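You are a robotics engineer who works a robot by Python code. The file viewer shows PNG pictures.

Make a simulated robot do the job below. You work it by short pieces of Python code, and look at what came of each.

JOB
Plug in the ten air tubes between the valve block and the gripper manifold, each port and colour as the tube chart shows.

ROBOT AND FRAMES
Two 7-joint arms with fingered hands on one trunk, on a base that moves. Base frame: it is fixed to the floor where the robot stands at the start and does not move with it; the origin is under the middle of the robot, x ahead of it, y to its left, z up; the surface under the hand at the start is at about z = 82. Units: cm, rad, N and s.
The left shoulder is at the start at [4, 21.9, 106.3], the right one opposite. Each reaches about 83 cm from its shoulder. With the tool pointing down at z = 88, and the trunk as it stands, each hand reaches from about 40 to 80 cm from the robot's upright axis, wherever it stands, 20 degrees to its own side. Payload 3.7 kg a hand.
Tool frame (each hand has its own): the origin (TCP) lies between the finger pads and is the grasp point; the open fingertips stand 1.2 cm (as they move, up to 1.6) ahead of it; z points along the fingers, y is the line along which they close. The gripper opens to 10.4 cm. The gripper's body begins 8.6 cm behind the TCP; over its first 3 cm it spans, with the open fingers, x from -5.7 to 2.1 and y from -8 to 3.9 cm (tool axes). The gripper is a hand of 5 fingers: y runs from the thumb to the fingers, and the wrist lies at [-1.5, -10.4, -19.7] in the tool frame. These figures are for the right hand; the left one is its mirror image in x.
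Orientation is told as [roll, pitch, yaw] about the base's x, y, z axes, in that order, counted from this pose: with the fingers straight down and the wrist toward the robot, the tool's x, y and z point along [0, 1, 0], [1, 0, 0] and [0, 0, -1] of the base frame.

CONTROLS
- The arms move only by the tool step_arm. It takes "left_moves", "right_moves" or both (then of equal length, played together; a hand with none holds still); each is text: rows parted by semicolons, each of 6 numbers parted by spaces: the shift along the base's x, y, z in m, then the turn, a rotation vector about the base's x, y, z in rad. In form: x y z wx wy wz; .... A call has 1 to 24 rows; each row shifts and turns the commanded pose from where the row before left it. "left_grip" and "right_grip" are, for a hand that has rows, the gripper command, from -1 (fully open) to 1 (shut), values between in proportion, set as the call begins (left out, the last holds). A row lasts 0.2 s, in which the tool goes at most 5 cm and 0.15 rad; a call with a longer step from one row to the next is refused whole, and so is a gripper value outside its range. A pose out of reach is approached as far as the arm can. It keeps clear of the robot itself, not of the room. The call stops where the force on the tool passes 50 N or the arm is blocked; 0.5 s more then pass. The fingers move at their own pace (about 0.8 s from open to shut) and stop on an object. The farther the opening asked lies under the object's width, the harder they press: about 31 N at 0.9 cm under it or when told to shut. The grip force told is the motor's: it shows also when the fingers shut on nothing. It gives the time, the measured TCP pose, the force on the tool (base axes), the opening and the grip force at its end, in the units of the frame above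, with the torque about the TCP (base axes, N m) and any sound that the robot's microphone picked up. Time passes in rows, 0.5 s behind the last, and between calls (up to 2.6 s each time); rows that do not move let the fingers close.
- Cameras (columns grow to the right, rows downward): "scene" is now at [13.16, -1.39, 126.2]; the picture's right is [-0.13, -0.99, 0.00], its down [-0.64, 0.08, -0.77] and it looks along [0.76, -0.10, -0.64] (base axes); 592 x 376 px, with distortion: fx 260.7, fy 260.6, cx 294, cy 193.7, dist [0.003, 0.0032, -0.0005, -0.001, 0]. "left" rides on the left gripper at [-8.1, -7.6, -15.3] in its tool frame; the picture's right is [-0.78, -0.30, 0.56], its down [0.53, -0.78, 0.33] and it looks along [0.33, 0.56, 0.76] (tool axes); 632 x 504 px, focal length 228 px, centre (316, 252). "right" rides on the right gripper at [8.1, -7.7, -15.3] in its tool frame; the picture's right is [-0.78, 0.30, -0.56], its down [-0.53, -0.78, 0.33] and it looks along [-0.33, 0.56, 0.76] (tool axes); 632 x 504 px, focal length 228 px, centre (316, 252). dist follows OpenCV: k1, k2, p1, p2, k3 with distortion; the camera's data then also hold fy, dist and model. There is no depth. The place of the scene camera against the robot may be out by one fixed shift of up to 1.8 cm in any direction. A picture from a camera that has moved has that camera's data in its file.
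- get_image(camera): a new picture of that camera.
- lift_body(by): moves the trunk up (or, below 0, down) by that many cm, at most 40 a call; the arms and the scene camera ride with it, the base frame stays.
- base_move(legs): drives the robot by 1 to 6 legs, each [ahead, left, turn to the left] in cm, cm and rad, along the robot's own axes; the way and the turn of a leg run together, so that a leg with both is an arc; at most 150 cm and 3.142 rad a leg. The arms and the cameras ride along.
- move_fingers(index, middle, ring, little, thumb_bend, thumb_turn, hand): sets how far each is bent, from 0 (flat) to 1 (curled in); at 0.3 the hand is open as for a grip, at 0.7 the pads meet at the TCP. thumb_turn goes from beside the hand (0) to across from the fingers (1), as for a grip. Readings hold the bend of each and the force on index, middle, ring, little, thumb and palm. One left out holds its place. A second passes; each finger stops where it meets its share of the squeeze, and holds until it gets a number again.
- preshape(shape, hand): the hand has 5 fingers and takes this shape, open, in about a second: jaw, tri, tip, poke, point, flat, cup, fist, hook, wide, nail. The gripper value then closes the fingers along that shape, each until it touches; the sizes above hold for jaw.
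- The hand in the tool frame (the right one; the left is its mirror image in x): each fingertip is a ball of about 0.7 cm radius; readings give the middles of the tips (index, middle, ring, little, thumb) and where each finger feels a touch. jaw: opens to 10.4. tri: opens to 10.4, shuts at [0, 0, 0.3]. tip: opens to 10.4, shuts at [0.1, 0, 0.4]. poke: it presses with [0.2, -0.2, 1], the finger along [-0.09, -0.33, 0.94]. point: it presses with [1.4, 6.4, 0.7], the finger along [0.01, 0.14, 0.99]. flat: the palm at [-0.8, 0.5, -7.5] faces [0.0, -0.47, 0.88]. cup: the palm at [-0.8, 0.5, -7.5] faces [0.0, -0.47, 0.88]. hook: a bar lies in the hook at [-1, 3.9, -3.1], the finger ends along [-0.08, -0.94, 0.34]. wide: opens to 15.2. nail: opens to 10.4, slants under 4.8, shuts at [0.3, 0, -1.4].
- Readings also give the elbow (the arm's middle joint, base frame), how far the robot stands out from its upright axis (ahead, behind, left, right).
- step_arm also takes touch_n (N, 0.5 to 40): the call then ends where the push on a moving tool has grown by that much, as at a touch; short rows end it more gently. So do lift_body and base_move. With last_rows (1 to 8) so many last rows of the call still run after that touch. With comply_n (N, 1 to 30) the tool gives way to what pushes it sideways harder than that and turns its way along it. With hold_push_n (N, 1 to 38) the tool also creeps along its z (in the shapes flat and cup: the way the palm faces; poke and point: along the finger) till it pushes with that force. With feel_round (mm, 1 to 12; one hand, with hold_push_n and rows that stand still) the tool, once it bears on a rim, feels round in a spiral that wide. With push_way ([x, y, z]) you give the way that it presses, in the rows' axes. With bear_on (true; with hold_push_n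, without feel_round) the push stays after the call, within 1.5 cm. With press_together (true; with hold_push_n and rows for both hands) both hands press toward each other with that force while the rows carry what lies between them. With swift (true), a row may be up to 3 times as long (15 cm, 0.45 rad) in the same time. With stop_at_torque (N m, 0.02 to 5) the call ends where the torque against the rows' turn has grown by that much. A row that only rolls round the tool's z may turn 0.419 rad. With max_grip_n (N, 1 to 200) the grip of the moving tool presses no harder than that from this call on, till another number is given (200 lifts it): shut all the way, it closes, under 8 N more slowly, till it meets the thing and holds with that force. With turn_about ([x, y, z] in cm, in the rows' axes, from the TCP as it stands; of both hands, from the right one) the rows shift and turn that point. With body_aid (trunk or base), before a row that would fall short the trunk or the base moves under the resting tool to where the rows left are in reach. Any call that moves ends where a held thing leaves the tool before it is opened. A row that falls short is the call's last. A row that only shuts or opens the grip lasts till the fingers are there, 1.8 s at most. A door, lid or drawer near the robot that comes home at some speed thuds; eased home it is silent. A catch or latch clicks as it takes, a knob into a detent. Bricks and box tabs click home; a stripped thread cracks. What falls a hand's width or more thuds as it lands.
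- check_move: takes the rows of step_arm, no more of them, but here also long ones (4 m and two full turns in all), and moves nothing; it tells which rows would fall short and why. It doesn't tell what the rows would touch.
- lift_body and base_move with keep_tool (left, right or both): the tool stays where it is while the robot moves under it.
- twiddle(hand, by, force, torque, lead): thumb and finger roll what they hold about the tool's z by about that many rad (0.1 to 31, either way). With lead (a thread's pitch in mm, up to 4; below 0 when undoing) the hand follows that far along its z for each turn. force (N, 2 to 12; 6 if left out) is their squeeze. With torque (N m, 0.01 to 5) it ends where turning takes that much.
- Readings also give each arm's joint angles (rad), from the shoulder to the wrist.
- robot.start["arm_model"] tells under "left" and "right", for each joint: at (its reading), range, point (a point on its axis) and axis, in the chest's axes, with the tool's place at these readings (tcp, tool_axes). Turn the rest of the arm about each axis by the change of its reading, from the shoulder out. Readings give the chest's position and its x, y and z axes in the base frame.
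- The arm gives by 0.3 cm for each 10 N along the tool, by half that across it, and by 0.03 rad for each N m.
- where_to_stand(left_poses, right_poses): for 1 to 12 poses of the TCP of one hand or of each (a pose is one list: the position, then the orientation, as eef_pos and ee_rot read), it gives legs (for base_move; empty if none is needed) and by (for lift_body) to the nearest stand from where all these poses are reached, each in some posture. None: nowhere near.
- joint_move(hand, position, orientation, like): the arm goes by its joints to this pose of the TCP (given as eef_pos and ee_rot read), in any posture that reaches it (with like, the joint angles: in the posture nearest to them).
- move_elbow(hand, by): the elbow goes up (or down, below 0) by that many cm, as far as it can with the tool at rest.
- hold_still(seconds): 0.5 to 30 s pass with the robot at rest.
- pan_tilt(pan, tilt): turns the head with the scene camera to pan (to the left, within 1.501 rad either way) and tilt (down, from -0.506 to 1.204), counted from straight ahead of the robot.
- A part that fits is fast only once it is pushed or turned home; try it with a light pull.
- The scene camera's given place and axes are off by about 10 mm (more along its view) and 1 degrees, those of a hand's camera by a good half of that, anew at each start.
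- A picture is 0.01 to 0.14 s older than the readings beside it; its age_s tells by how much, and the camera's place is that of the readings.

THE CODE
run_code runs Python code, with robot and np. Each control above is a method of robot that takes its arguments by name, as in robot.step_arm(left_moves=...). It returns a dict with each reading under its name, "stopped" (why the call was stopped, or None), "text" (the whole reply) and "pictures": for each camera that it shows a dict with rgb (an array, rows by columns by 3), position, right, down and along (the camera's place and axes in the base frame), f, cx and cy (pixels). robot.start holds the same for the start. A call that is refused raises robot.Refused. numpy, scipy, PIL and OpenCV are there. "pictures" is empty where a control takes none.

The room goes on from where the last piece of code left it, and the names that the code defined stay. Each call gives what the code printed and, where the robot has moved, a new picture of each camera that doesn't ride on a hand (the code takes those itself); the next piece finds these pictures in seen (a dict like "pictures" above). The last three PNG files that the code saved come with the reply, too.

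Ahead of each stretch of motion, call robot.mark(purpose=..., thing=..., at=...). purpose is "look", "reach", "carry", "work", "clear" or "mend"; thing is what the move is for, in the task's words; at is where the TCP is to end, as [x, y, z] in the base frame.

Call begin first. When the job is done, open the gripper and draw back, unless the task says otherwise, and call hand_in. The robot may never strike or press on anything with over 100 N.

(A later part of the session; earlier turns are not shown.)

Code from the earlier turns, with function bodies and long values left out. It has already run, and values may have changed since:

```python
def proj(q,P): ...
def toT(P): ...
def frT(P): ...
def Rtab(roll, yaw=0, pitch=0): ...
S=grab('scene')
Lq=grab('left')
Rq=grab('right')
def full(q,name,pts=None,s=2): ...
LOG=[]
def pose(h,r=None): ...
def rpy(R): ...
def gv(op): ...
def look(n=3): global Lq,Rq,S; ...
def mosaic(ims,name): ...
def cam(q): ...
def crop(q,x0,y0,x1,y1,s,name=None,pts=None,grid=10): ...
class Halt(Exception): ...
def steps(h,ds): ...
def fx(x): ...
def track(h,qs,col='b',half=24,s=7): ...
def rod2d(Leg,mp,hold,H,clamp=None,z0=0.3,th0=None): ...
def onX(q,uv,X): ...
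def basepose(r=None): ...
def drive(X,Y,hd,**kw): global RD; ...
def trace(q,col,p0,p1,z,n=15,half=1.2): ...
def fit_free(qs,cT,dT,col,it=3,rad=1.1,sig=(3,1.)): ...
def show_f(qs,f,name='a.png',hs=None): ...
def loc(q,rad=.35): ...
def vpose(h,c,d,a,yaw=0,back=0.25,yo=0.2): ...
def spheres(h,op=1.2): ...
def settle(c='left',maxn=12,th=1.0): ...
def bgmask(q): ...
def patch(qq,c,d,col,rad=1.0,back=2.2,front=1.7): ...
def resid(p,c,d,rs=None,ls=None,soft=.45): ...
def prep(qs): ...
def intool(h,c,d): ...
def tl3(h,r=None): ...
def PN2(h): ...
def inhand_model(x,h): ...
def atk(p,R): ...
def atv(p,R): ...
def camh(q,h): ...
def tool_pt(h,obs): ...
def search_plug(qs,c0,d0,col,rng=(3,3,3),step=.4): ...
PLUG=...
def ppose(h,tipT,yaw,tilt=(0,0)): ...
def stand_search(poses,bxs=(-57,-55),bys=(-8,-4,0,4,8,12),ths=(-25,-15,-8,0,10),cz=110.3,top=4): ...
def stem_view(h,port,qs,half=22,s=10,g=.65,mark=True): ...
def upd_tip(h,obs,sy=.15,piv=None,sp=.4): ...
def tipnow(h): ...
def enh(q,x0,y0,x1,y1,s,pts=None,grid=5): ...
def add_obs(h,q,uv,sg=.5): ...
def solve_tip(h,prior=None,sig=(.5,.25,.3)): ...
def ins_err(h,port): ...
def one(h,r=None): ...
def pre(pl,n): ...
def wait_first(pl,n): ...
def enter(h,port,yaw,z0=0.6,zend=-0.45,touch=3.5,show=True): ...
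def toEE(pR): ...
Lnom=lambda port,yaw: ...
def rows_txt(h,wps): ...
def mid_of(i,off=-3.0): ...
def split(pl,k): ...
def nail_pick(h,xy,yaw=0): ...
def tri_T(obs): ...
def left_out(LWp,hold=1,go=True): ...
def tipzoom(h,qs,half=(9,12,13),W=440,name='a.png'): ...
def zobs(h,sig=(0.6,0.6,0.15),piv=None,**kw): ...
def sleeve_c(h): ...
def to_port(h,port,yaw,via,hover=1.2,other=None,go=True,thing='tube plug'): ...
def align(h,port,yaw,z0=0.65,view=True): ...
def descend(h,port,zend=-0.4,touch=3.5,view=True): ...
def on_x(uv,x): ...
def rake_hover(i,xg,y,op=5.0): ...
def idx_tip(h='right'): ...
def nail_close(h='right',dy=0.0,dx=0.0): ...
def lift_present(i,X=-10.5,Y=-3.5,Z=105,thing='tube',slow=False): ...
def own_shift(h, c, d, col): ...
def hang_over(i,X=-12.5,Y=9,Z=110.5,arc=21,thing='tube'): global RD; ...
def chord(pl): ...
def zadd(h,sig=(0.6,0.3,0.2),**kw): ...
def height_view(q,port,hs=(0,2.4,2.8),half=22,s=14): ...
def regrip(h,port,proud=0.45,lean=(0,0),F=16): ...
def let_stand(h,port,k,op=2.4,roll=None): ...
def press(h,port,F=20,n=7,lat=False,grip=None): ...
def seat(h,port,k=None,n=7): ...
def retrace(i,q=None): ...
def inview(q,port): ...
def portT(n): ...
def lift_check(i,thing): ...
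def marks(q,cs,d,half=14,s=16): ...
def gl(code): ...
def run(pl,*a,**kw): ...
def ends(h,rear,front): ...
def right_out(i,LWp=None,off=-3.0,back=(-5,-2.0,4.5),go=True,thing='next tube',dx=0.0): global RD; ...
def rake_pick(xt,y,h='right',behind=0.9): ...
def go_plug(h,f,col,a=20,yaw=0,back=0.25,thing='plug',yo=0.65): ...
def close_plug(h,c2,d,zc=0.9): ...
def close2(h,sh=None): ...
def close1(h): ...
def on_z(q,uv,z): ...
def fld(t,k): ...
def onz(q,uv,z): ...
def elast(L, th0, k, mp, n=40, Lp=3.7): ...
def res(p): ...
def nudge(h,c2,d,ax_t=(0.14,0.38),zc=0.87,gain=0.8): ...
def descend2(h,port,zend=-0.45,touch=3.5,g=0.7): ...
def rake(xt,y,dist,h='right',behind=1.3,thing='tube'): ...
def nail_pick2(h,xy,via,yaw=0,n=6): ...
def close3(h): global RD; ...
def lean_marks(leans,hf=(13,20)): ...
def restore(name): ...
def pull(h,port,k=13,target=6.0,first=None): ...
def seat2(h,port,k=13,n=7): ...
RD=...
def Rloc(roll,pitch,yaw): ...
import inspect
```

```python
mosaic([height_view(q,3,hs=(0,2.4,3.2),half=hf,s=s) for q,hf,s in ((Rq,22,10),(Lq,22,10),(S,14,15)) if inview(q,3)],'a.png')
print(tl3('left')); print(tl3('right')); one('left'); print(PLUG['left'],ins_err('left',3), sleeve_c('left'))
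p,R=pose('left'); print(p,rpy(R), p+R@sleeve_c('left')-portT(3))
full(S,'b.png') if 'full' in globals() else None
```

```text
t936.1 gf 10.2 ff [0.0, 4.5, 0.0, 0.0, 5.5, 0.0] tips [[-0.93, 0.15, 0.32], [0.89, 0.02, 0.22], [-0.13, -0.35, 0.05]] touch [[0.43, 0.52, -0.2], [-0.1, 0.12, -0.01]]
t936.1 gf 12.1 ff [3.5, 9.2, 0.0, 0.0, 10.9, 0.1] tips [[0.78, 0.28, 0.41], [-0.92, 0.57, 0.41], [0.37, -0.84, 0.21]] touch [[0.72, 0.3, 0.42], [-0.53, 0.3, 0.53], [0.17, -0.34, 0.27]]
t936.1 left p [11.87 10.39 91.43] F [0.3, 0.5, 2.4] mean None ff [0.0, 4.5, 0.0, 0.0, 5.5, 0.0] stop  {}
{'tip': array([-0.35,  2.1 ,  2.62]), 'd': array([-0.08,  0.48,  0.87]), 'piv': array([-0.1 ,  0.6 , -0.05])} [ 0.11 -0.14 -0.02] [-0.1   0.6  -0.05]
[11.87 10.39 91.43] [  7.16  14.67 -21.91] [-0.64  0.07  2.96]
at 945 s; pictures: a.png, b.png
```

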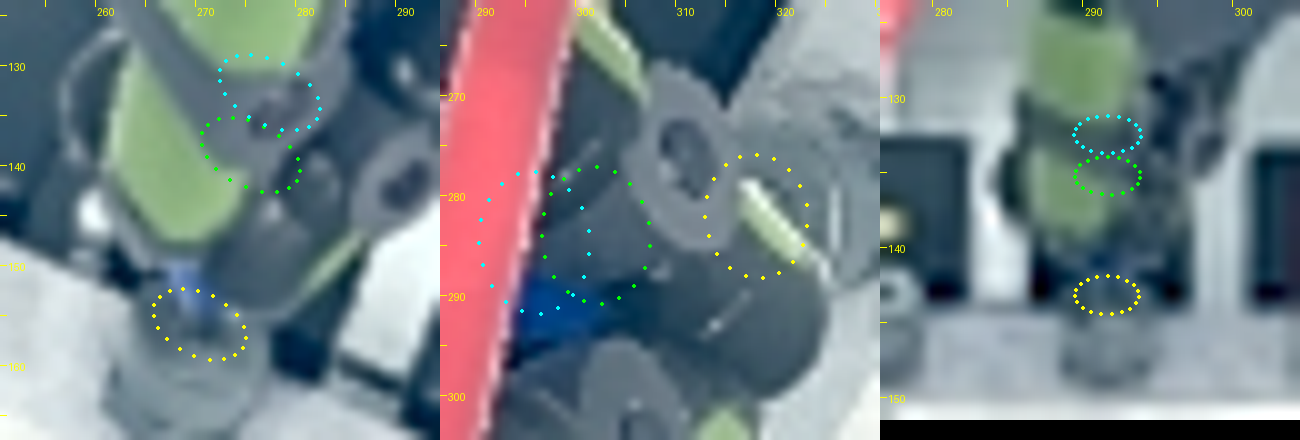

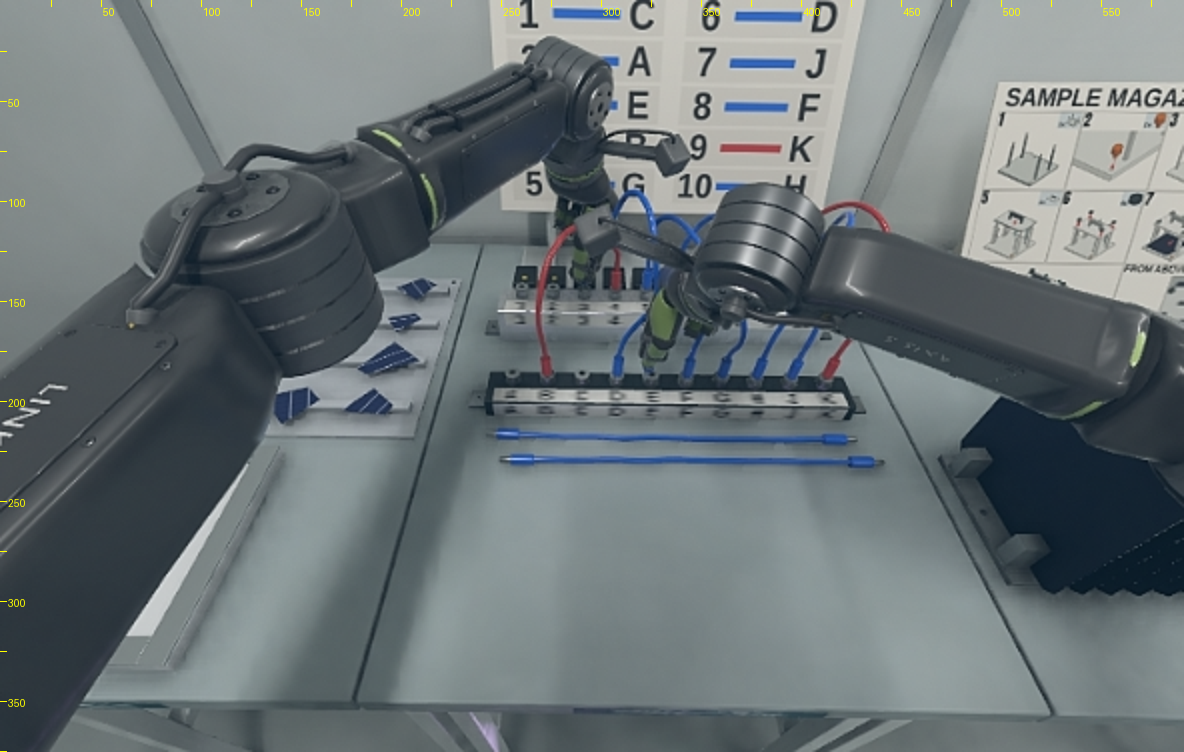

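```python
p,R=pose('left')
robot.mark(purpose='work',thing='blue tube plug into valve port 3',at=list(frT(p+[0.6,-0.08,-0.45])))
pl=steps('left',[[0.2,-0.03,-0.03],[0.2,-0.03,-0.1],[0.2,-0.02,-0.15],[0,0,-0.17]])
r=run(pl,touch_n=6,show=False); one('left',r); print(tl3('left'))
p,R=pose('left'); print('sleeve rel',p+R@sleeve_c('left')-portT(3))
look(3); prep([S,Lq,Rq])
mosaic([height_view(q,3,hs=(0,2.4,3.2),half=hf,s=s) for q,hf,s in ((Rq,22,10),(Lq,22,10),(S,14,15)) if inview(q,3)],'a.png')
```

```text
t946.7 left p [12.15 10.28 91.02] F [-3.4, -3.3, 5.1] mean None ff [18.3, 15.4, 0.0, 0.0, 10.2, 0.0] stop  {}
t946.7 gf 11.8 ff [18.3, 15.4, 0.0, 0.0, 10.2, 0.0] tips [[-0.74, 0.07, 0.23], [0.92, -0.16, 0.2], [-0.13, -0.35, 0.05]] touch [[-0.61, 0.59, 0.46], [0.44, 0.61, -0.15], [-0.06, 0.13, 0.07]]
sleeve rel [-0.31 -0.02  2.35]
at 950 s; pictures: scene, a.png
```

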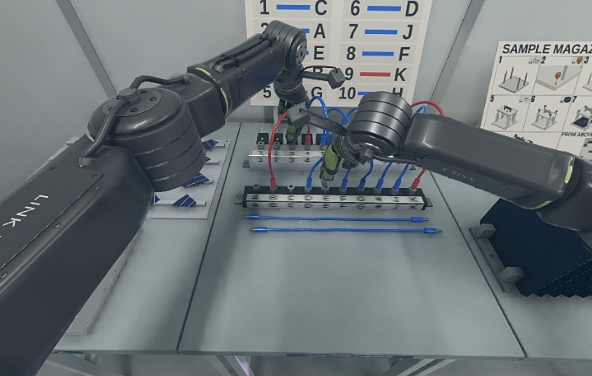

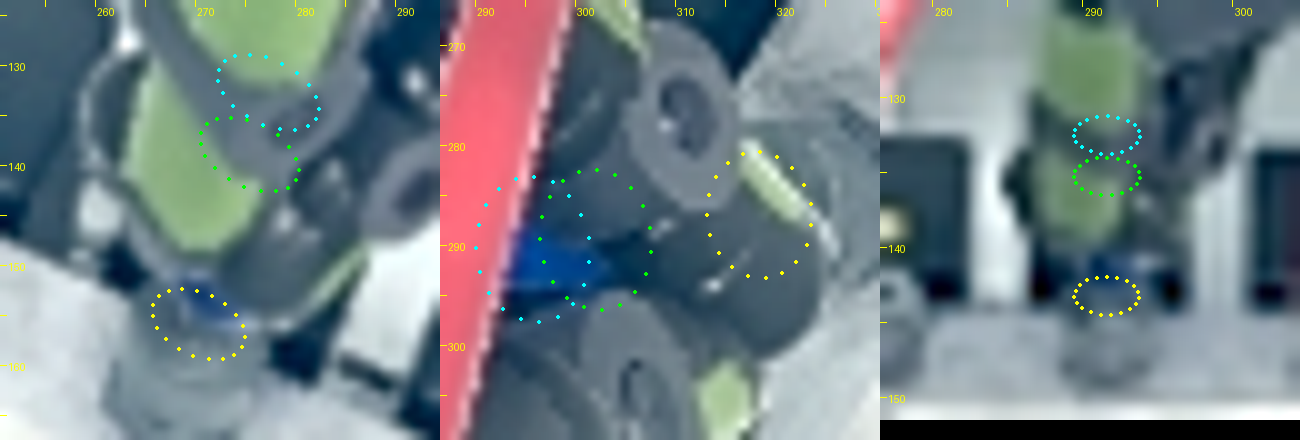

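```python
look(6); prep([S,Lq,Rq])
mosaic([enh(Rq,255,138,287,170,16),enh(S,279,130,303,154,21)],'a.png')
mosaic([enh(Lq,270,250,350,330,8),enh(Rq,230,100,320,190,7)],'b.png')
p,R=pose('left')
for t in RD['left_fingertips']: print(p+R@np.array(t)-portT(3))
for t in RD['left_touch']:
    if t: print('touch',p+R@np.array(t)-portT(3))
print(toT(Rq['position']),toT(Lq['position']),toT(S['position']))
for d in ([1,0,0],[0,1,0],[0,0,1]):
    print(d,[np.round(proj(cam(q),frT(portT(3)+np.array(d)))[0]-proj(cam(q),frT(portT(3)))[0],1) for q in (Rq,Lq,S)])
```

```text
[-1.15 -0.37  2.34]
[-0.68  1.21  2.61]
[1.04 1.28 9.31]
[ 1.42  2.4  10.01]
[-1.24  0.3   2.69]
touch [-0.67 -0.4   2.  ]
touch [-0.11  0.43  2.7 ]
touch [-0.79  0.19  2.55]
[ -9.35   8.44 107.7 ] [  5.01   2.46 106.59] [-43.73   9.17 129.3 ]
[1, 0, 0] [array([ 2.3, -5. ]), array([-7.7, -6.9]), array([ 0.1, -2.3])]
[0, 1, 0] [array([-8.1, -3.9]), array([-5.4,  8.9]), array([-3.9, -0.1])]
[0, 0, 1] [array([ 2. , -6.8]), array([-6.4,  1. ]), array([ 0. , -3.3])]
at 957 s; pictures: a.png, b.png
```

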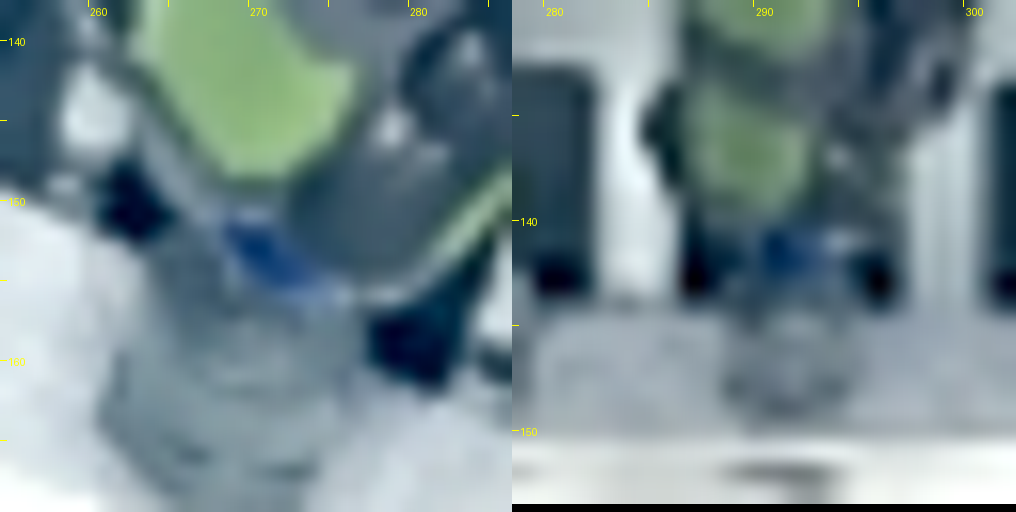

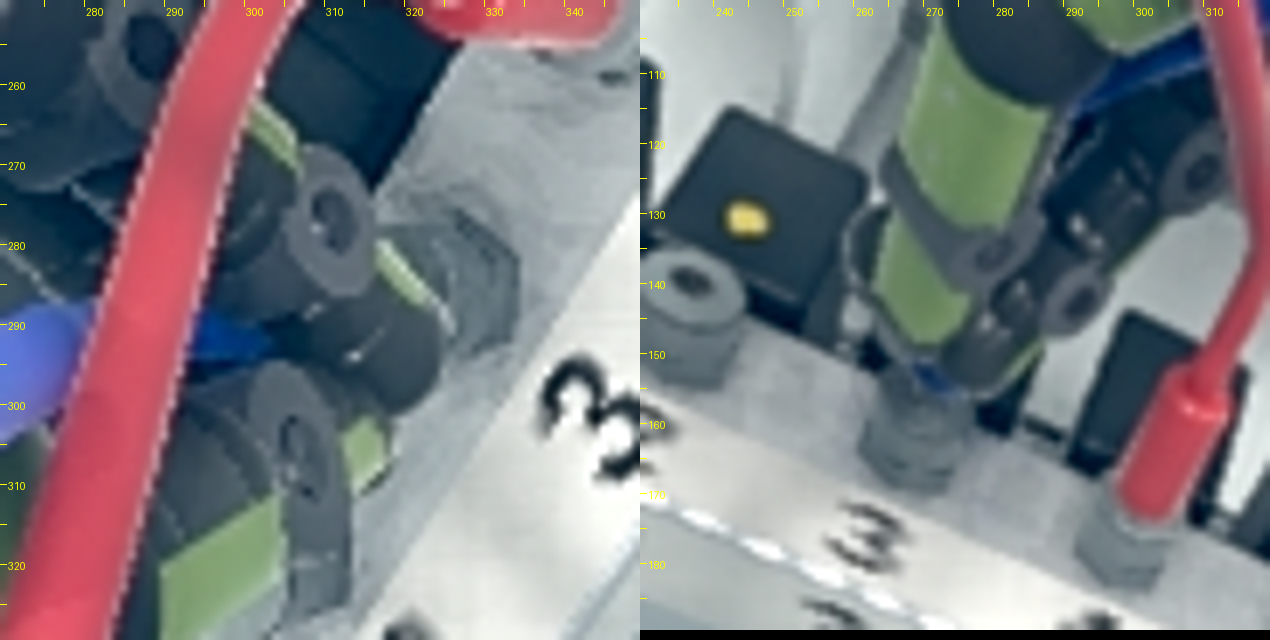

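```python
p,R=pose('left')
PLUG['left']={'tip':R.T@(portT(3)+[0,0,-0.5]-p),'d':R.T@np.array([0,0,-1.]),'piv':sleeve_c('left')}
robot.mark(purpose='work',thing='press the blue tube plug home in valve port 3',at=list(frT(p+[0,0,-0.5])))
r=press('left',3,F=20,n=7); print(r.get('heard'))
look(4); prep([S,Lq,Rq])
mosaic([height_view(q,3,hs=(0,0.4,2.4),half=hf,s=s) for q,hf,s in ((Rq,22,10),(Lq,22,10),(S,14,15)) if inview(q,3)],'a.png')
```

```text
t959.1 left p [12.3  10.22 90.12] F [-3.8, -1.0, 14.3] mean [-3.02, -2.16, 13.62] ff [20.3, 19.4, 0.1, 0.0, 13.1, 0.1] stop  {'heard': 'snap'}
err [ 0.18 -0.07 -1.39]
t959.1 gf 12.1 ff [20.3, 19.4, 0.1, 0.0, 13.1, 0.1] tips [[-0.84, -0.15, 0.21], [0.9, -0.28, -0.03], [0.05, -0.45, 0.2]] touch [[-0.56, 0.42, 0.36], [0.5, 0.37, -0.3], [-0.04, -0.16, 0.14]]
snap
at 959 s; pictures: scene, a.png
```

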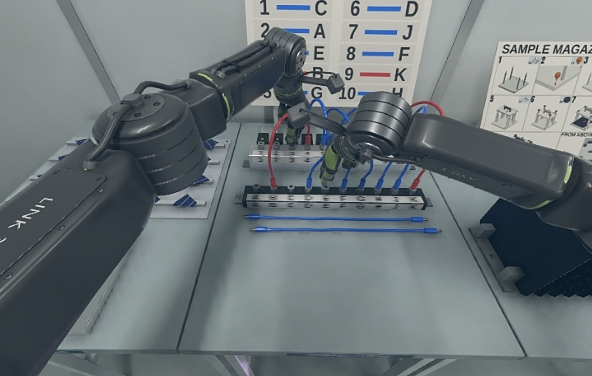

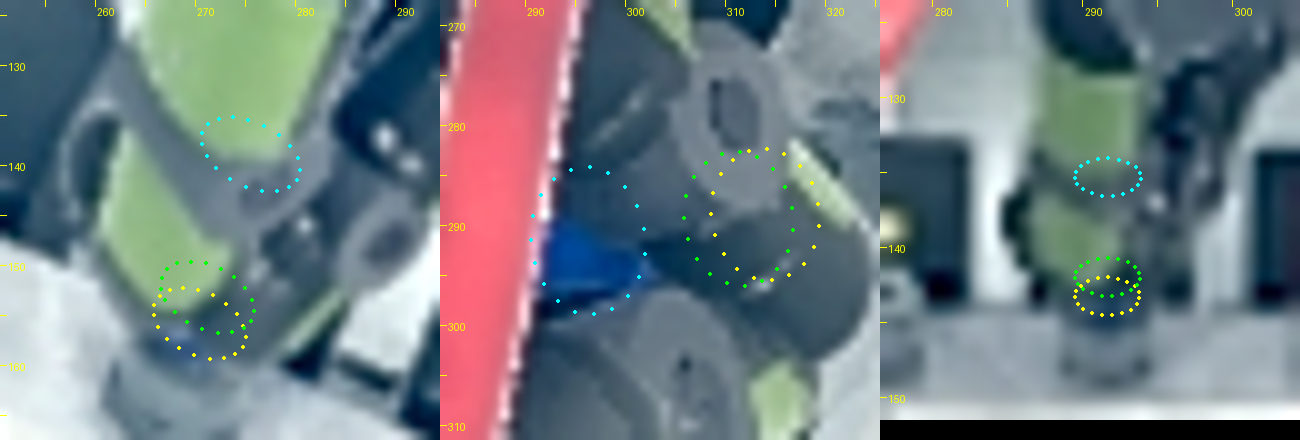

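```python
ok=pull('left',3,13); print(ok)
look(4); prep([S,Lq,Rq])
mosaic([height_view(q,3,hs=(0,0.4,2.4),half=hf,s=s) for q,hf,s in ((Rq,22,10),(Lq,22,10),(S,14,15)) if inview(q,3)],'a.png')
```

```text
t960.1 left p [12.17 10.32 90.42] F [-2.1, -1.5, -9.0] mean [-2.72, -1.82, -8.26] ff [16.7, 15.1, 0.0, 0.0, 7.6, 0.0] stop  {}
  dz 1.64 rose 0.30 mean -8.3 t960.1 gf 12.0 ff [16.7, 15.1, 0.0, 0.0, 7.6, 0.0] tips [[-0.84, 0.06, 0.31], [0.94, -0.12, 0.14], [-0.02, -0.37, 0.09]] touch [[-0.71, 0.65, 0.49], [0.44, 0.66, -0.33], [0.01, 0.24, -0.07]]
True
at 960 s; pictures: scene, a.png
```

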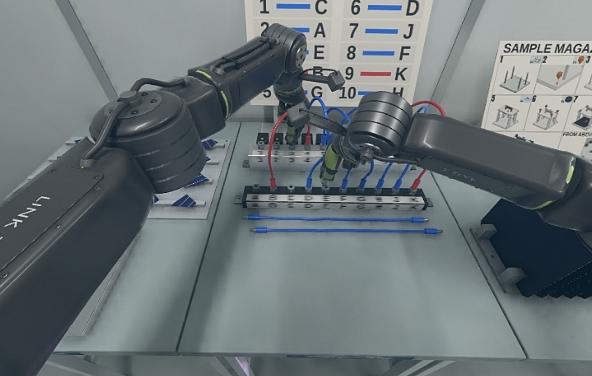

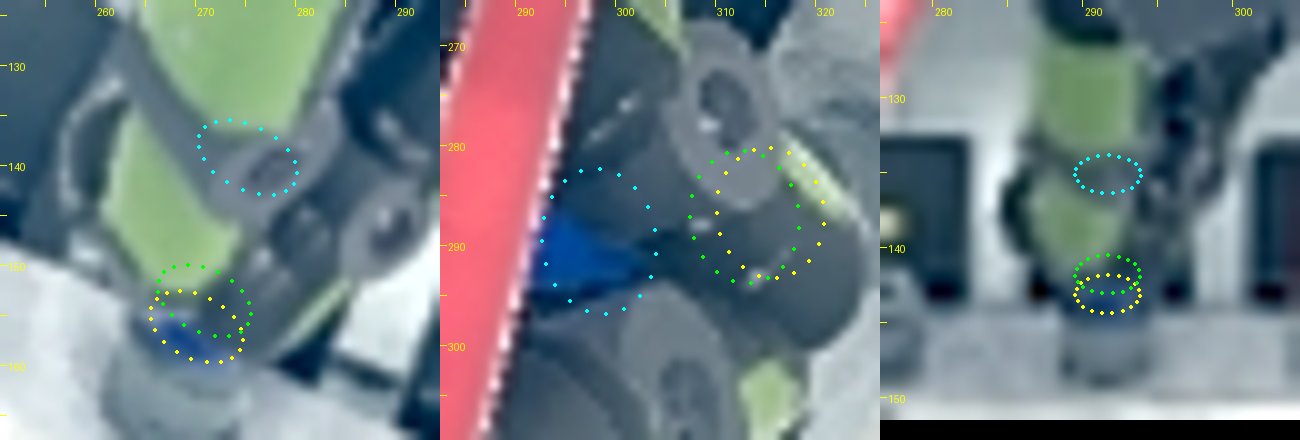

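```python
print({k:v for k,v in RD.items() if k.startswith('left') and ('bend' in k or 'finger' in k)})
p,R=pose('left')
robot.mark(purpose='clear',thing='blue tube plug seated in valve port 3',at=list(frT(p+[0,0,-0.1])))
r=run(steps('left',[[-0.03,-0.02,-0.28],[0,0,-0.27]]),show=False); one('left',r)
r=robot.move_fingers(middle=0.60,hand='left'); RD=r; LOG.append(r['text']); one('left',r); print(tl3('left'))
print({k:v for k,v in RD.items() if k.startswith('left') and ('bend' in k)})
```

```text
{'left_bend': [0.71, 0.72, 1.0, 1.0, 0.73, 1.0], 'left_finger forces': [16.7, 15.1, 0.0, 0.0, 7.6, 0.0], 'left_fingertips': [[-0.84, 0.06, 0.31], [0.94, -0.12, 0.14], [2.42, -0.37, -6.54], [3.67, -0.62, -7.06], [-0.02, -0.37, 0.09]]}
t960.8 left p [12.18 10.3  90.4 ] F [-3.1, -1.3, -1.9] mean None ff [17.6, 15.2, 0.0, 0.0, 10.0, 0.1] stop  {}
t961.8 left p [12.23 10.33 90.37] F [-4.9, 1.3, -0.9] mean [-3.63, -0.81, -1.08] ff [12.2, 12.7, 0.2, 0.0, 7.2, 0.1] stop  {}
t961.8 gf 16.8 ff [12.2, 12.7, 0.2, 0.0, 7.2, 0.1] tips [[-0.9, 0.2, 0.3], [0.8, 0.17, 0.15], [-0.07, -0.06, 0.09]] touch [[-0.84, 0.77, 0.43], [0.39, 0.8, -0.24], [-0.06, 0.32, 0.09]]
{'left_bend': [0.71, 0.72, 1.0, 1.0, 0.73, 1.0]}
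at 962 s; pictures: scene
```

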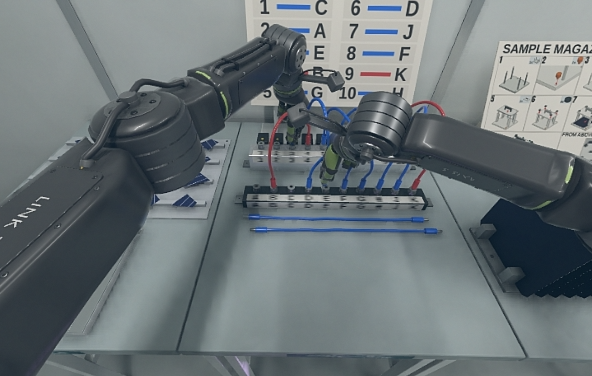

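```python
p,R=pose('left'); P=portT(3)
print('tool axes',np.round(R.T,2))
for t in [RD['left_fingertips'][i] for i in (0,1,4)]: 
    v=p+R@np.array(t)-P; print('tip',v,np.hypot(*v[:2]).round(2))
for t in RD['left_touch']:
    if t: v=p+R@np.array(t)-P; print('touch',v,np.hypot(*v[:2]).round(2))
print(RD['text'][:1800])
look(5); prep([S,Lq,Rq])
mosaic([enh(Lq,265,245,345,325,8),enh(Rq,235,105,315,185,8)],'b.png')
```

```text
tool axes [[ 0.4   0.91  0.12]
 [ 0.9  -0.36 -0.26]
 [-0.19  0.21 -0.96]]
tip [-1.02 -0.5   1.57] 1.13
tip [-0.34  1.02  1.92] 1.08
tip [-0.88  0.3   1.93] 0.93
touch [-0.51 -0.63  1.3 ] 0.81
touch [0.14 0.34 2.08] 0.37
touch [-0.53  0.18  1.84] 0.56
time_s: 961.8
left_eef_pos: [79.59, 18.85, 90.37]
left_ee_rot: [0.121, 0.26, -0.244]
left_contact_force: [-4.9, 1.3, -0.9]
left_mean force: [-3.63, -0.81, -1.08]
left_torque: [-0.13, 0.18, -0.03]
left_opening: 0.0
left_grip_force: 16.8
left_shape: fingers
left_bend: [0.71, 0.72, 1.0, 1.0, 0.73, 1.0]
left_finger forces: [12.2, 12.7, 0.2, 0.0, 7.2, 0.1]
left_fingertips: [[-0.9, 0.2, 0.3], [0.8, 0.17, 0.15], [2.42, -0.37, -6.54], [3.67, -0.62, -7.06], [-0.07, -0.06, 0.09]]
left_touch: [[-0.84, 0.77, 0.43], [0.39, 0.8, -0.24], -, -, [-0.06, 0.32, 0.09]]
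left_joint angles: [1.59, -0.045, -1.501, 0.398, 1.354, -1.246, 0.117]
left_elbow: [46.43, 28.76, 111.21]
right_eef_pos: [65.99, 9.04, 91.34]
right_ee_rot: [0.191, 0.003, -0.001]
right_contact_force: [-0.9, 0.6, 0.7]
right_mean force: [-0.72, -0.03, 1.02]
right_torque: [-0.06, -0.09, -0.01]
right_opening: 0.0
right_grip_force: 8.5
right_shape: tri
right_bend: [0.7, 0.7, 1.0, 1.0, 0.69, 1.0]
right_finger forces: [3.4, 8.4, 0.1, 0.0, 9.2, 0.1]
right_fingertips: [[0.89, 0.33, 0.41], [-0.98, 0.49, 0.34], [-2.43, -0.42, -6.51], [-3.73, -0.58, -7.12], [0.41, -0.83, 0.3]]
right_touch: [[0.7, 0.31, 0.42], [-0.53, 0.25, 0.47], -, -, [0.16, -0.27, 0.31]]
right_joint angles: [1.435, 0.452, -1.398, 1.756, -2.264, 1.389, -1.726]
right_elbow: [46.65, -24.01, 106.87]
trunk travel left (down, up): [-34.1, 13.0]
robot x, y, heading: [11.68, 8.44, 0.053]
stands out: [74.6, 37.8, 27.5, 40.5]
chest position: [12.02, 8.46, 110.36]
chest axes: [[0.9988, 0.0491, -0.0022], [-0.0491, 0.9988, 0.0003], [0.0022, -0.0002, 1.0]]
head pan, tilt: [0.099, 0.796]
at 962 s; pictures: b.png
```

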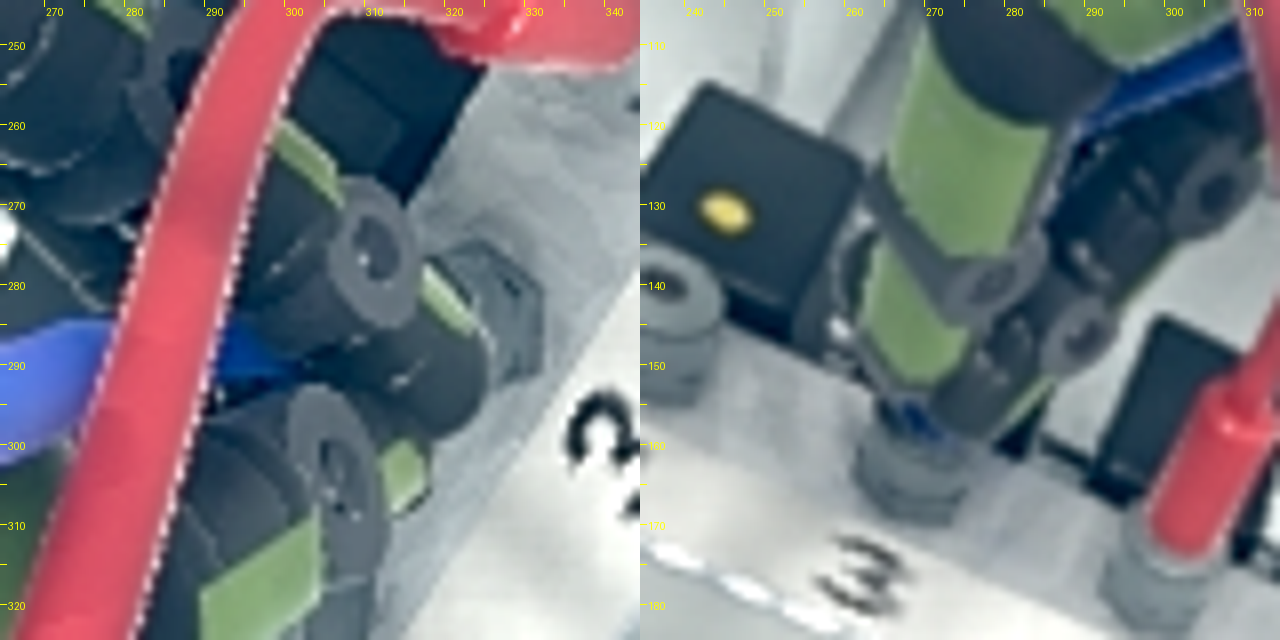

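```python
r=robot.move_fingers(thumb_bend=0.55,hand='left'); RD=r; LOG.append(r['text']); one('left',r); print(tl3('left'),r['left_bend'])
p,R=pose('left')
xh=R[:,0]*[1,1,0]; xh/=np.linalg.norm(xh); yh=R[:,1]*[1,1,0]; yh/=np.linalg.norm(yh)
d=0.45*xh-0.45*yh+np.array([0,0,0.35])
r=run(steps('left',[d/3]*3+[[0,0,0]]*2),show=False,touch_n=9); one('left',r); print(tl3('left'),r['left_bend'])
```

```text
t962.9 left p [12.39 10.51 90.48] F [-1.6, 1.1, 0.3] mean [-3.65, 0.46, 0.92] ff [4.8, 6.1, 0.2, 0.0, 0.0, 0.1] stop  {}
t962.9 gf 5.7 ff [4.8, 6.1, 0.2, 0.0, 0.0, 0.1] tips [[-1.04, 0.32, 0.44], [0.73, 0.52, 0.29], [0.08, -2.34, 0.26]] touch [[-0.8, 0.82, 0.43], [0.41, 0.74, 0.05]] [0.69, 0.71, 1.0, 1.0, 0.59, 1.0]
t964.3 left p [12.1  10.89 90.67] F [-1.6, -2.1, -3.3] mean [-0.61, -2.44, -2.52] ff [5.9, 3.7, 0.0, 0.1, 0.1, 0.1] stop  {}
t964.3 gf 4.8 ff [5.9, 3.7, 0.0, 0.1, 0.1, 0.1] tips [[-1.13, 0.67, 0.49], [0.8, 0.8, 0.37], [0.07, -2.42, 0.28]] touch [[-0.85, 1.12, 0.8], [0.28, 1.15, 0.08]] [0.65, 0.69, 1.0, 1.0, 0.59, 1.0]
at 965 s; pictures: scene
```

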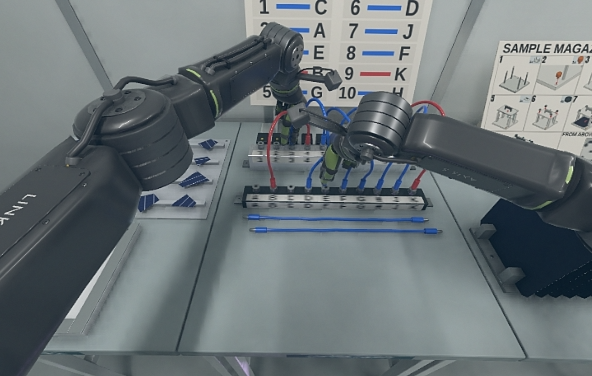

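```python
p,R=pose('left')
try:
    r=run(steps('left',[[0,0,0.3]]*6),show=False,touch_n=10,left_grip=gv(3.2)); 
except Halt as e: print('halt',e)
one('left'); print(tl3('left'),RD['left_bend'],RD['left_shape'])
look(3); prep([S,Lq,Rq])
mosaic([height_view(q,3,hs=(0,0.4,2.4),half=hf,s=s) for q,hf,s in ((Rq,22,10),(Lq,22,10),(S,14,15)) if inview(q,3)],'a.png')
```

```text
t968.5 left p [11.83 10.8  90.89] F [0.4, -0.2, -0.2] mean None ff [0.0, 0.1, 0.0, 0.1, 0.0, 0.0] stop stopped in row 2 (left hand): the force on the tool changed  {}
t968.5 gf 0.0 ff [0.0, 0.1, 0.0, 0.1, 0.0, 0.0] tips [[-0.71, 3.07, 0.26], [0.92, 2.69, 0.29], [0.02, -2.44, 0.27]] touch [] [0.52, 0.55, 0.96, 0.96, 0.56, 1.0] tri
at 972 s; pictures: scene, a.png
```

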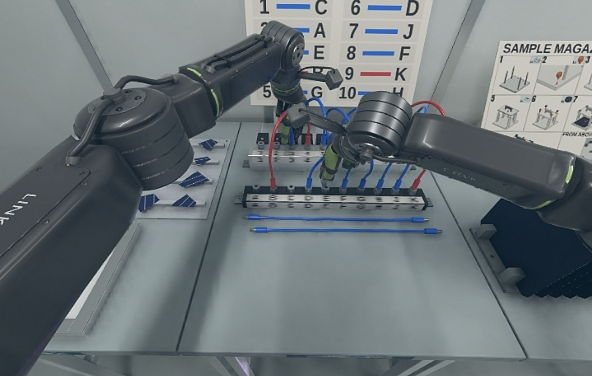

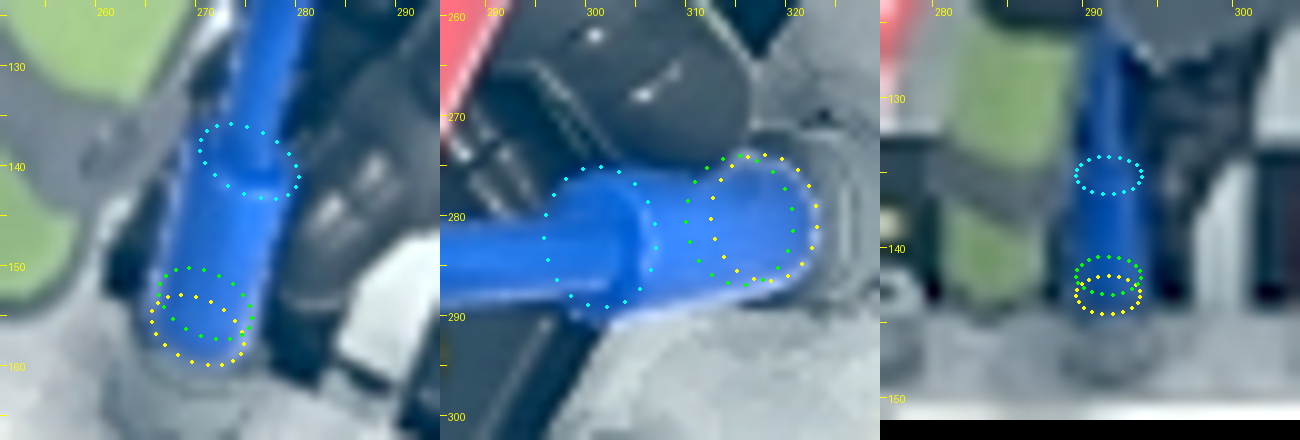

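```python
print([l for l in LOG[-1].split('\n') if 'heard' in l or 'stop' in l])
full(Lq,'a.png'); full(Rq,'b.png'); crop(S,230,60,400,220,5,'c.png') if False else enh(S,230,60,400,220,5).save('c.png')
```

```text
["stopped in row 2 (left hand): the force on the tool changed by as much as was asked; the commanded pose now lies on the row's line, as far along as the tool got"]
at 972 s; pictures: a.png, b.png, c.png
```

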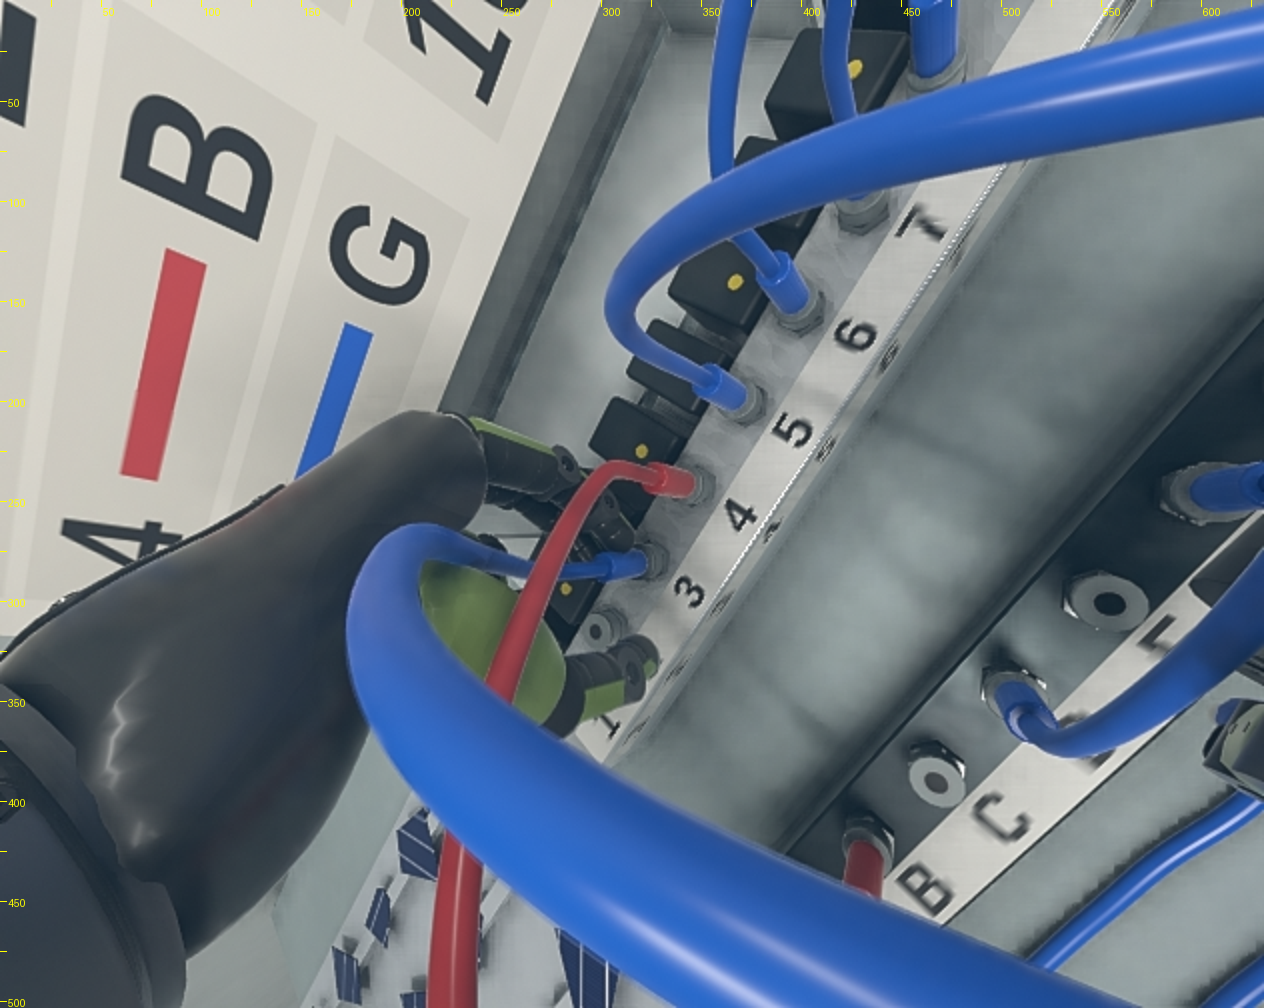

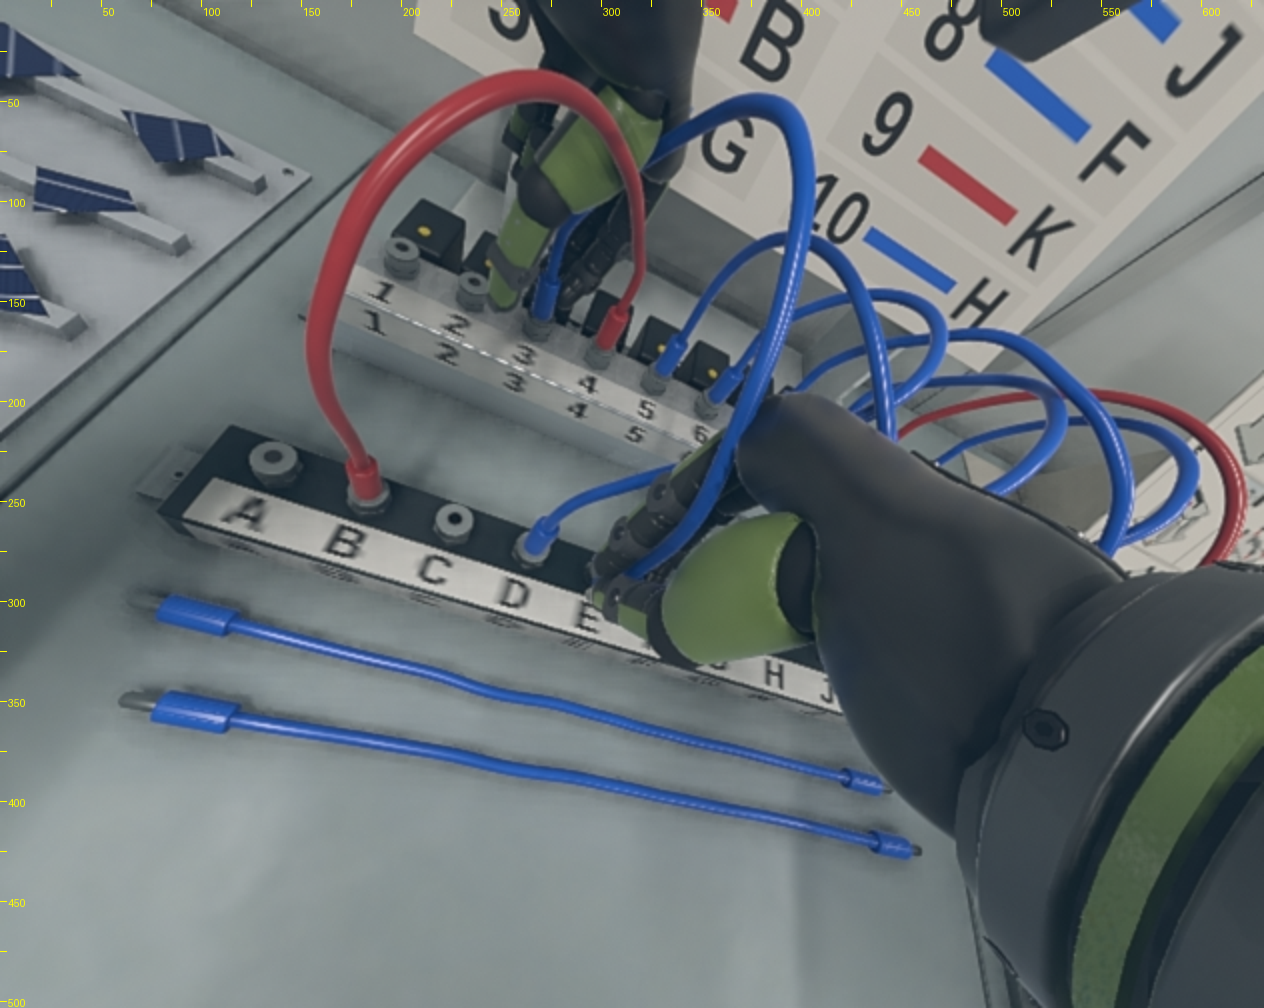

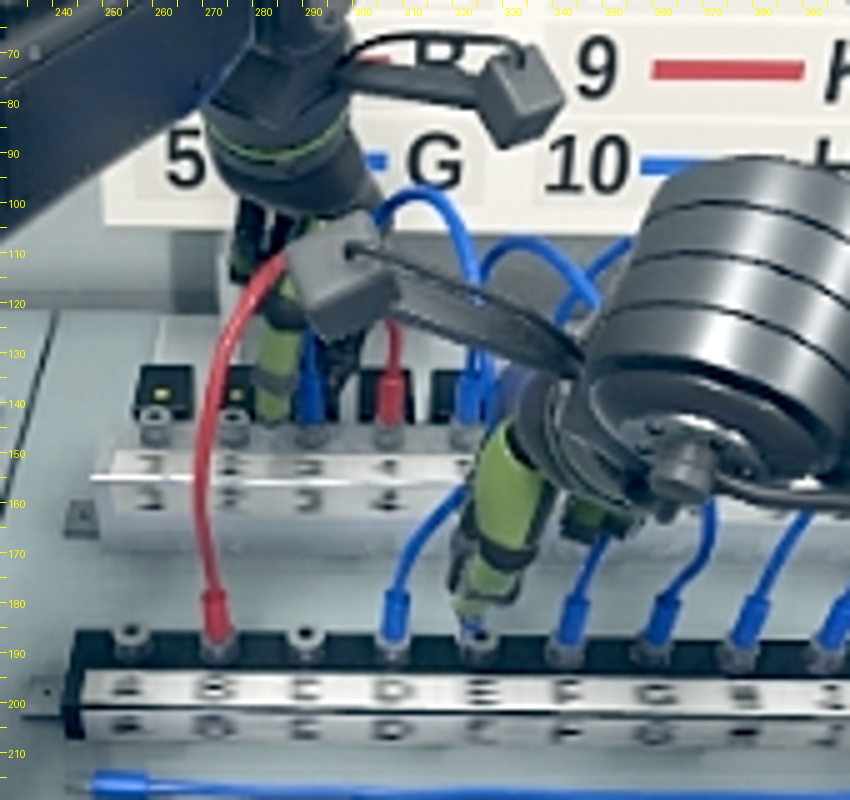

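```python
VP=(np.array([-8,26,93.5]),Rtab(-6,-28))
r=left_out(VP)
look(4); prep([S,Lq,Rq])
tipzoom('right',[S,Lq,Rq],half=(10,14,14)); full(Lq,'b.png'); print(pose('right')[0], sleeve_c('right'), PLUG['right'])
```

```text
rows 12 [((0.5, 'itip', 0), ('l', 'vports')), ((1.3, 'mdip', 0), ('l', 'sol')), ((2.0, 'itip', 0), ('l', 'valve'))] LR (4.1, 'fa2/cam', 0) {'left': array([0.  , 0.41]), 'right': array([0.  , 0.66])}
t978.5 left p [-8.   26.   93.48] F [0.6, -0.2, 0.4] mean None ff [0.0, 0.1, 0.1, 0.1, 0.0, 0.1] stop  {}
t978.5 gf 7.0 ff [0.0, 1.6, 0.0, 0.0, 0.1, 0.0] tips [[0.89, 0.17, 0.39], [-1.05, -0.24, 0.1], [0.19, -0.21, 0.14]] touch [[-0.58, 0.42, -0.25]]
scene x0,y0 317 179 s 22 offX 0 pred [326.7 188.6] -> picture [224. 223.]
left x0,y0 413 98 s 15 offX 440 pred [426.9 111.8] -> picture [656. 215.]
right x0,y0 289 290 s 15 offX 860 pred [302.8 303.6] -> picture [1074.  211.]
[-2.49  2.5  91.28] [-0.03 -0.01  0.35] {'tip': array([-0.85, -0.25,  3.2 ]), 'd': array([-0.15, -0.1 ,  1.  ]), 'piv': array([-0.03, -0.01,  0.35])}
at 979 s; pictures: scene, a.png, b.png
```

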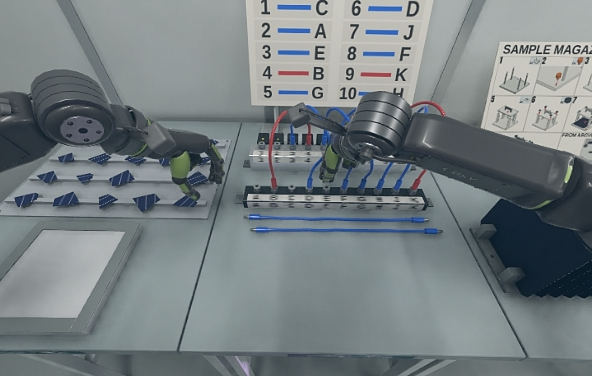

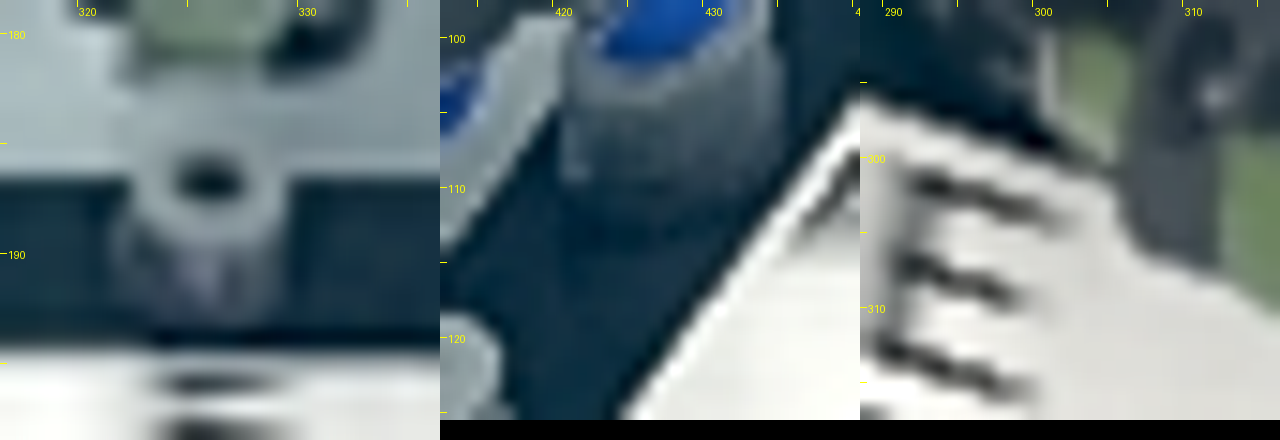

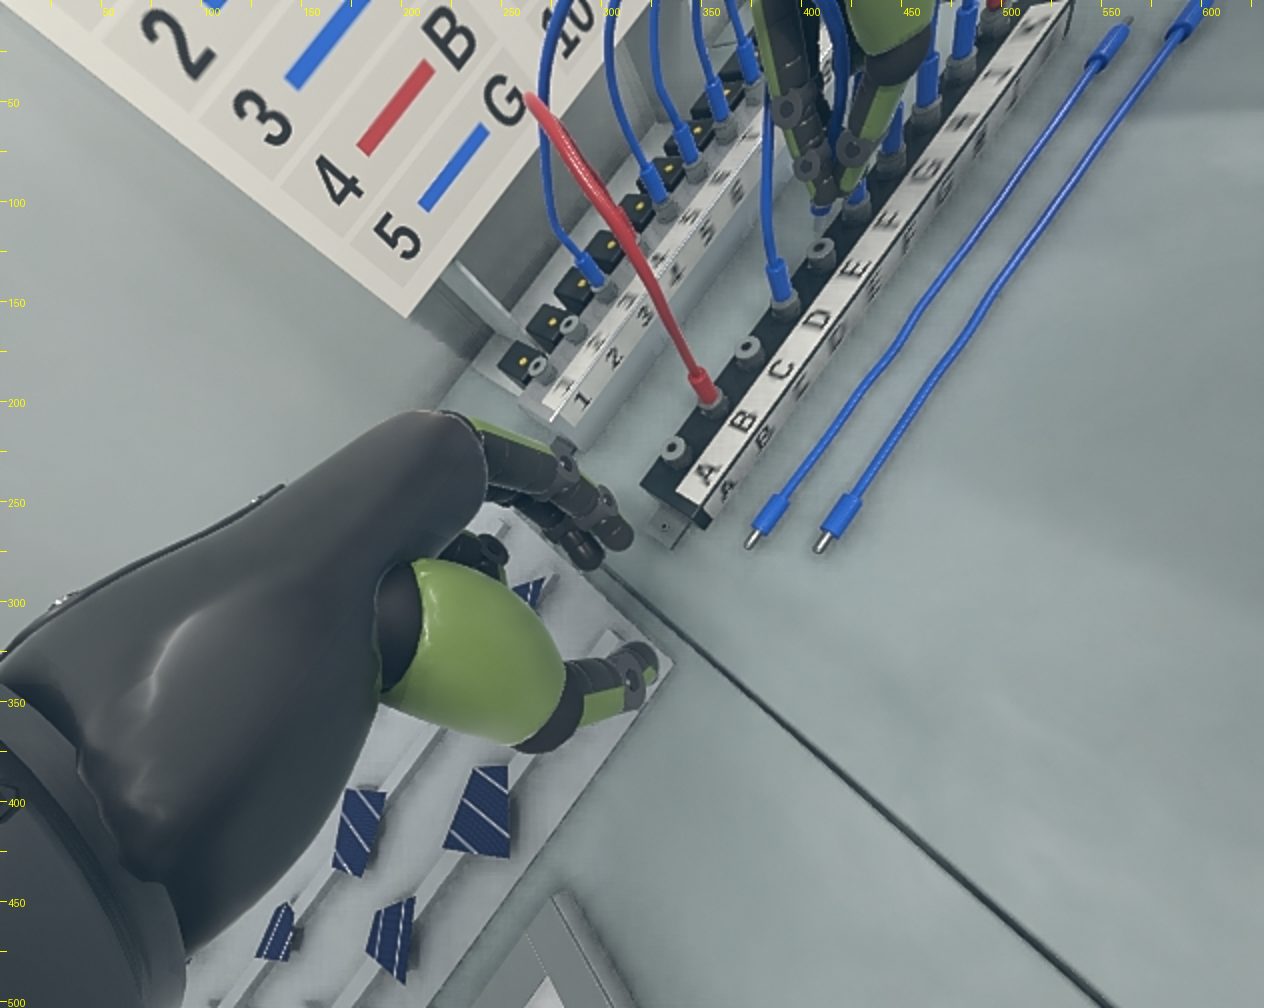

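```python
look(6); prep([S,Lq,Rq])
enh(Lq,370,20,460,140,9).save('a.png')
mosaic([enh(Rq,270,230,360,320,7),enh(S,300,140,350,195,11)],'b.png')
print(tl3('right'),RD['right_bend']); one('right')
for l in LOG[-3:]:
    print([x for x in l.split('\n') if 'right_finger' in x or 'right_touch' in x])
```

```text
t978.5 gf 7.0 ff [0.0, 1.6, 0.0, 0.0, 0.1, 0.0] tips [[0.89, 0.17, 0.39], [-1.05, -0.24, 0.1], [0.19, -0.21, 0.14]] touch [[-0.58, 0.42, -0.25]] [0.7, 0.73, 1.0, 1.0, 0.73, 1.0]
t978.5 right p [-2.49  2.5  91.28] F [-0.6, -0.6, 0.4] mean None ff [0.0, 1.6, 0.0, 0.0, 0.1, 0.0] stop  {}
['right_finger forces: [3.6, 8.8, 0.0, 0.0, 9.2, 0.0]', 'right_fingertips: [[0.89, 0.33, 0.41], [-0.98, 0.49, 0.34], [-2.43, -0.42, -6.51], [-3.73, -0.58, -7.12], [0.41, -0.83, 0.3]]', 'right_touch: [[0.64, 0.26, 0.36], [-0.54, 0.29, 0.5], -, -, [0.2, -0.31, 0.28]]']
['right_finger forces: [3.6, 8.8, 0.1, 0.0, 9.1, 0.1]', 'right_fingertips: [[0.89, 0.33, 0.41], [-0.98, 0.49, 0.34], [-2.43, -0.42, -6.51], [-3.73, -0.58, -7.12], [0.41, -0.83, 0.3]]', 'right_touch: [[0.72, 0.28, 0.38], [-0.52, 0.23, 0.42], -, -, [0.16, -0.31, 0.25]]']
['right_finger forces: [0.0, 1.6, 0.0, 0.0, 0.1, 0.0]', 'right_fingertips: [[0.89, 0.17, 0.39], [-1.05, -0.24, 0.1], [-2.43, -0.42, -6.51], [-3.73, -0.58, -7.12], [0.19, -0.21, 0.14]]', 'right_touch: [-, [-0.58, 0.42, -0.25], -, -, -]']
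at 979 s; pictures: a.png, b.png
```

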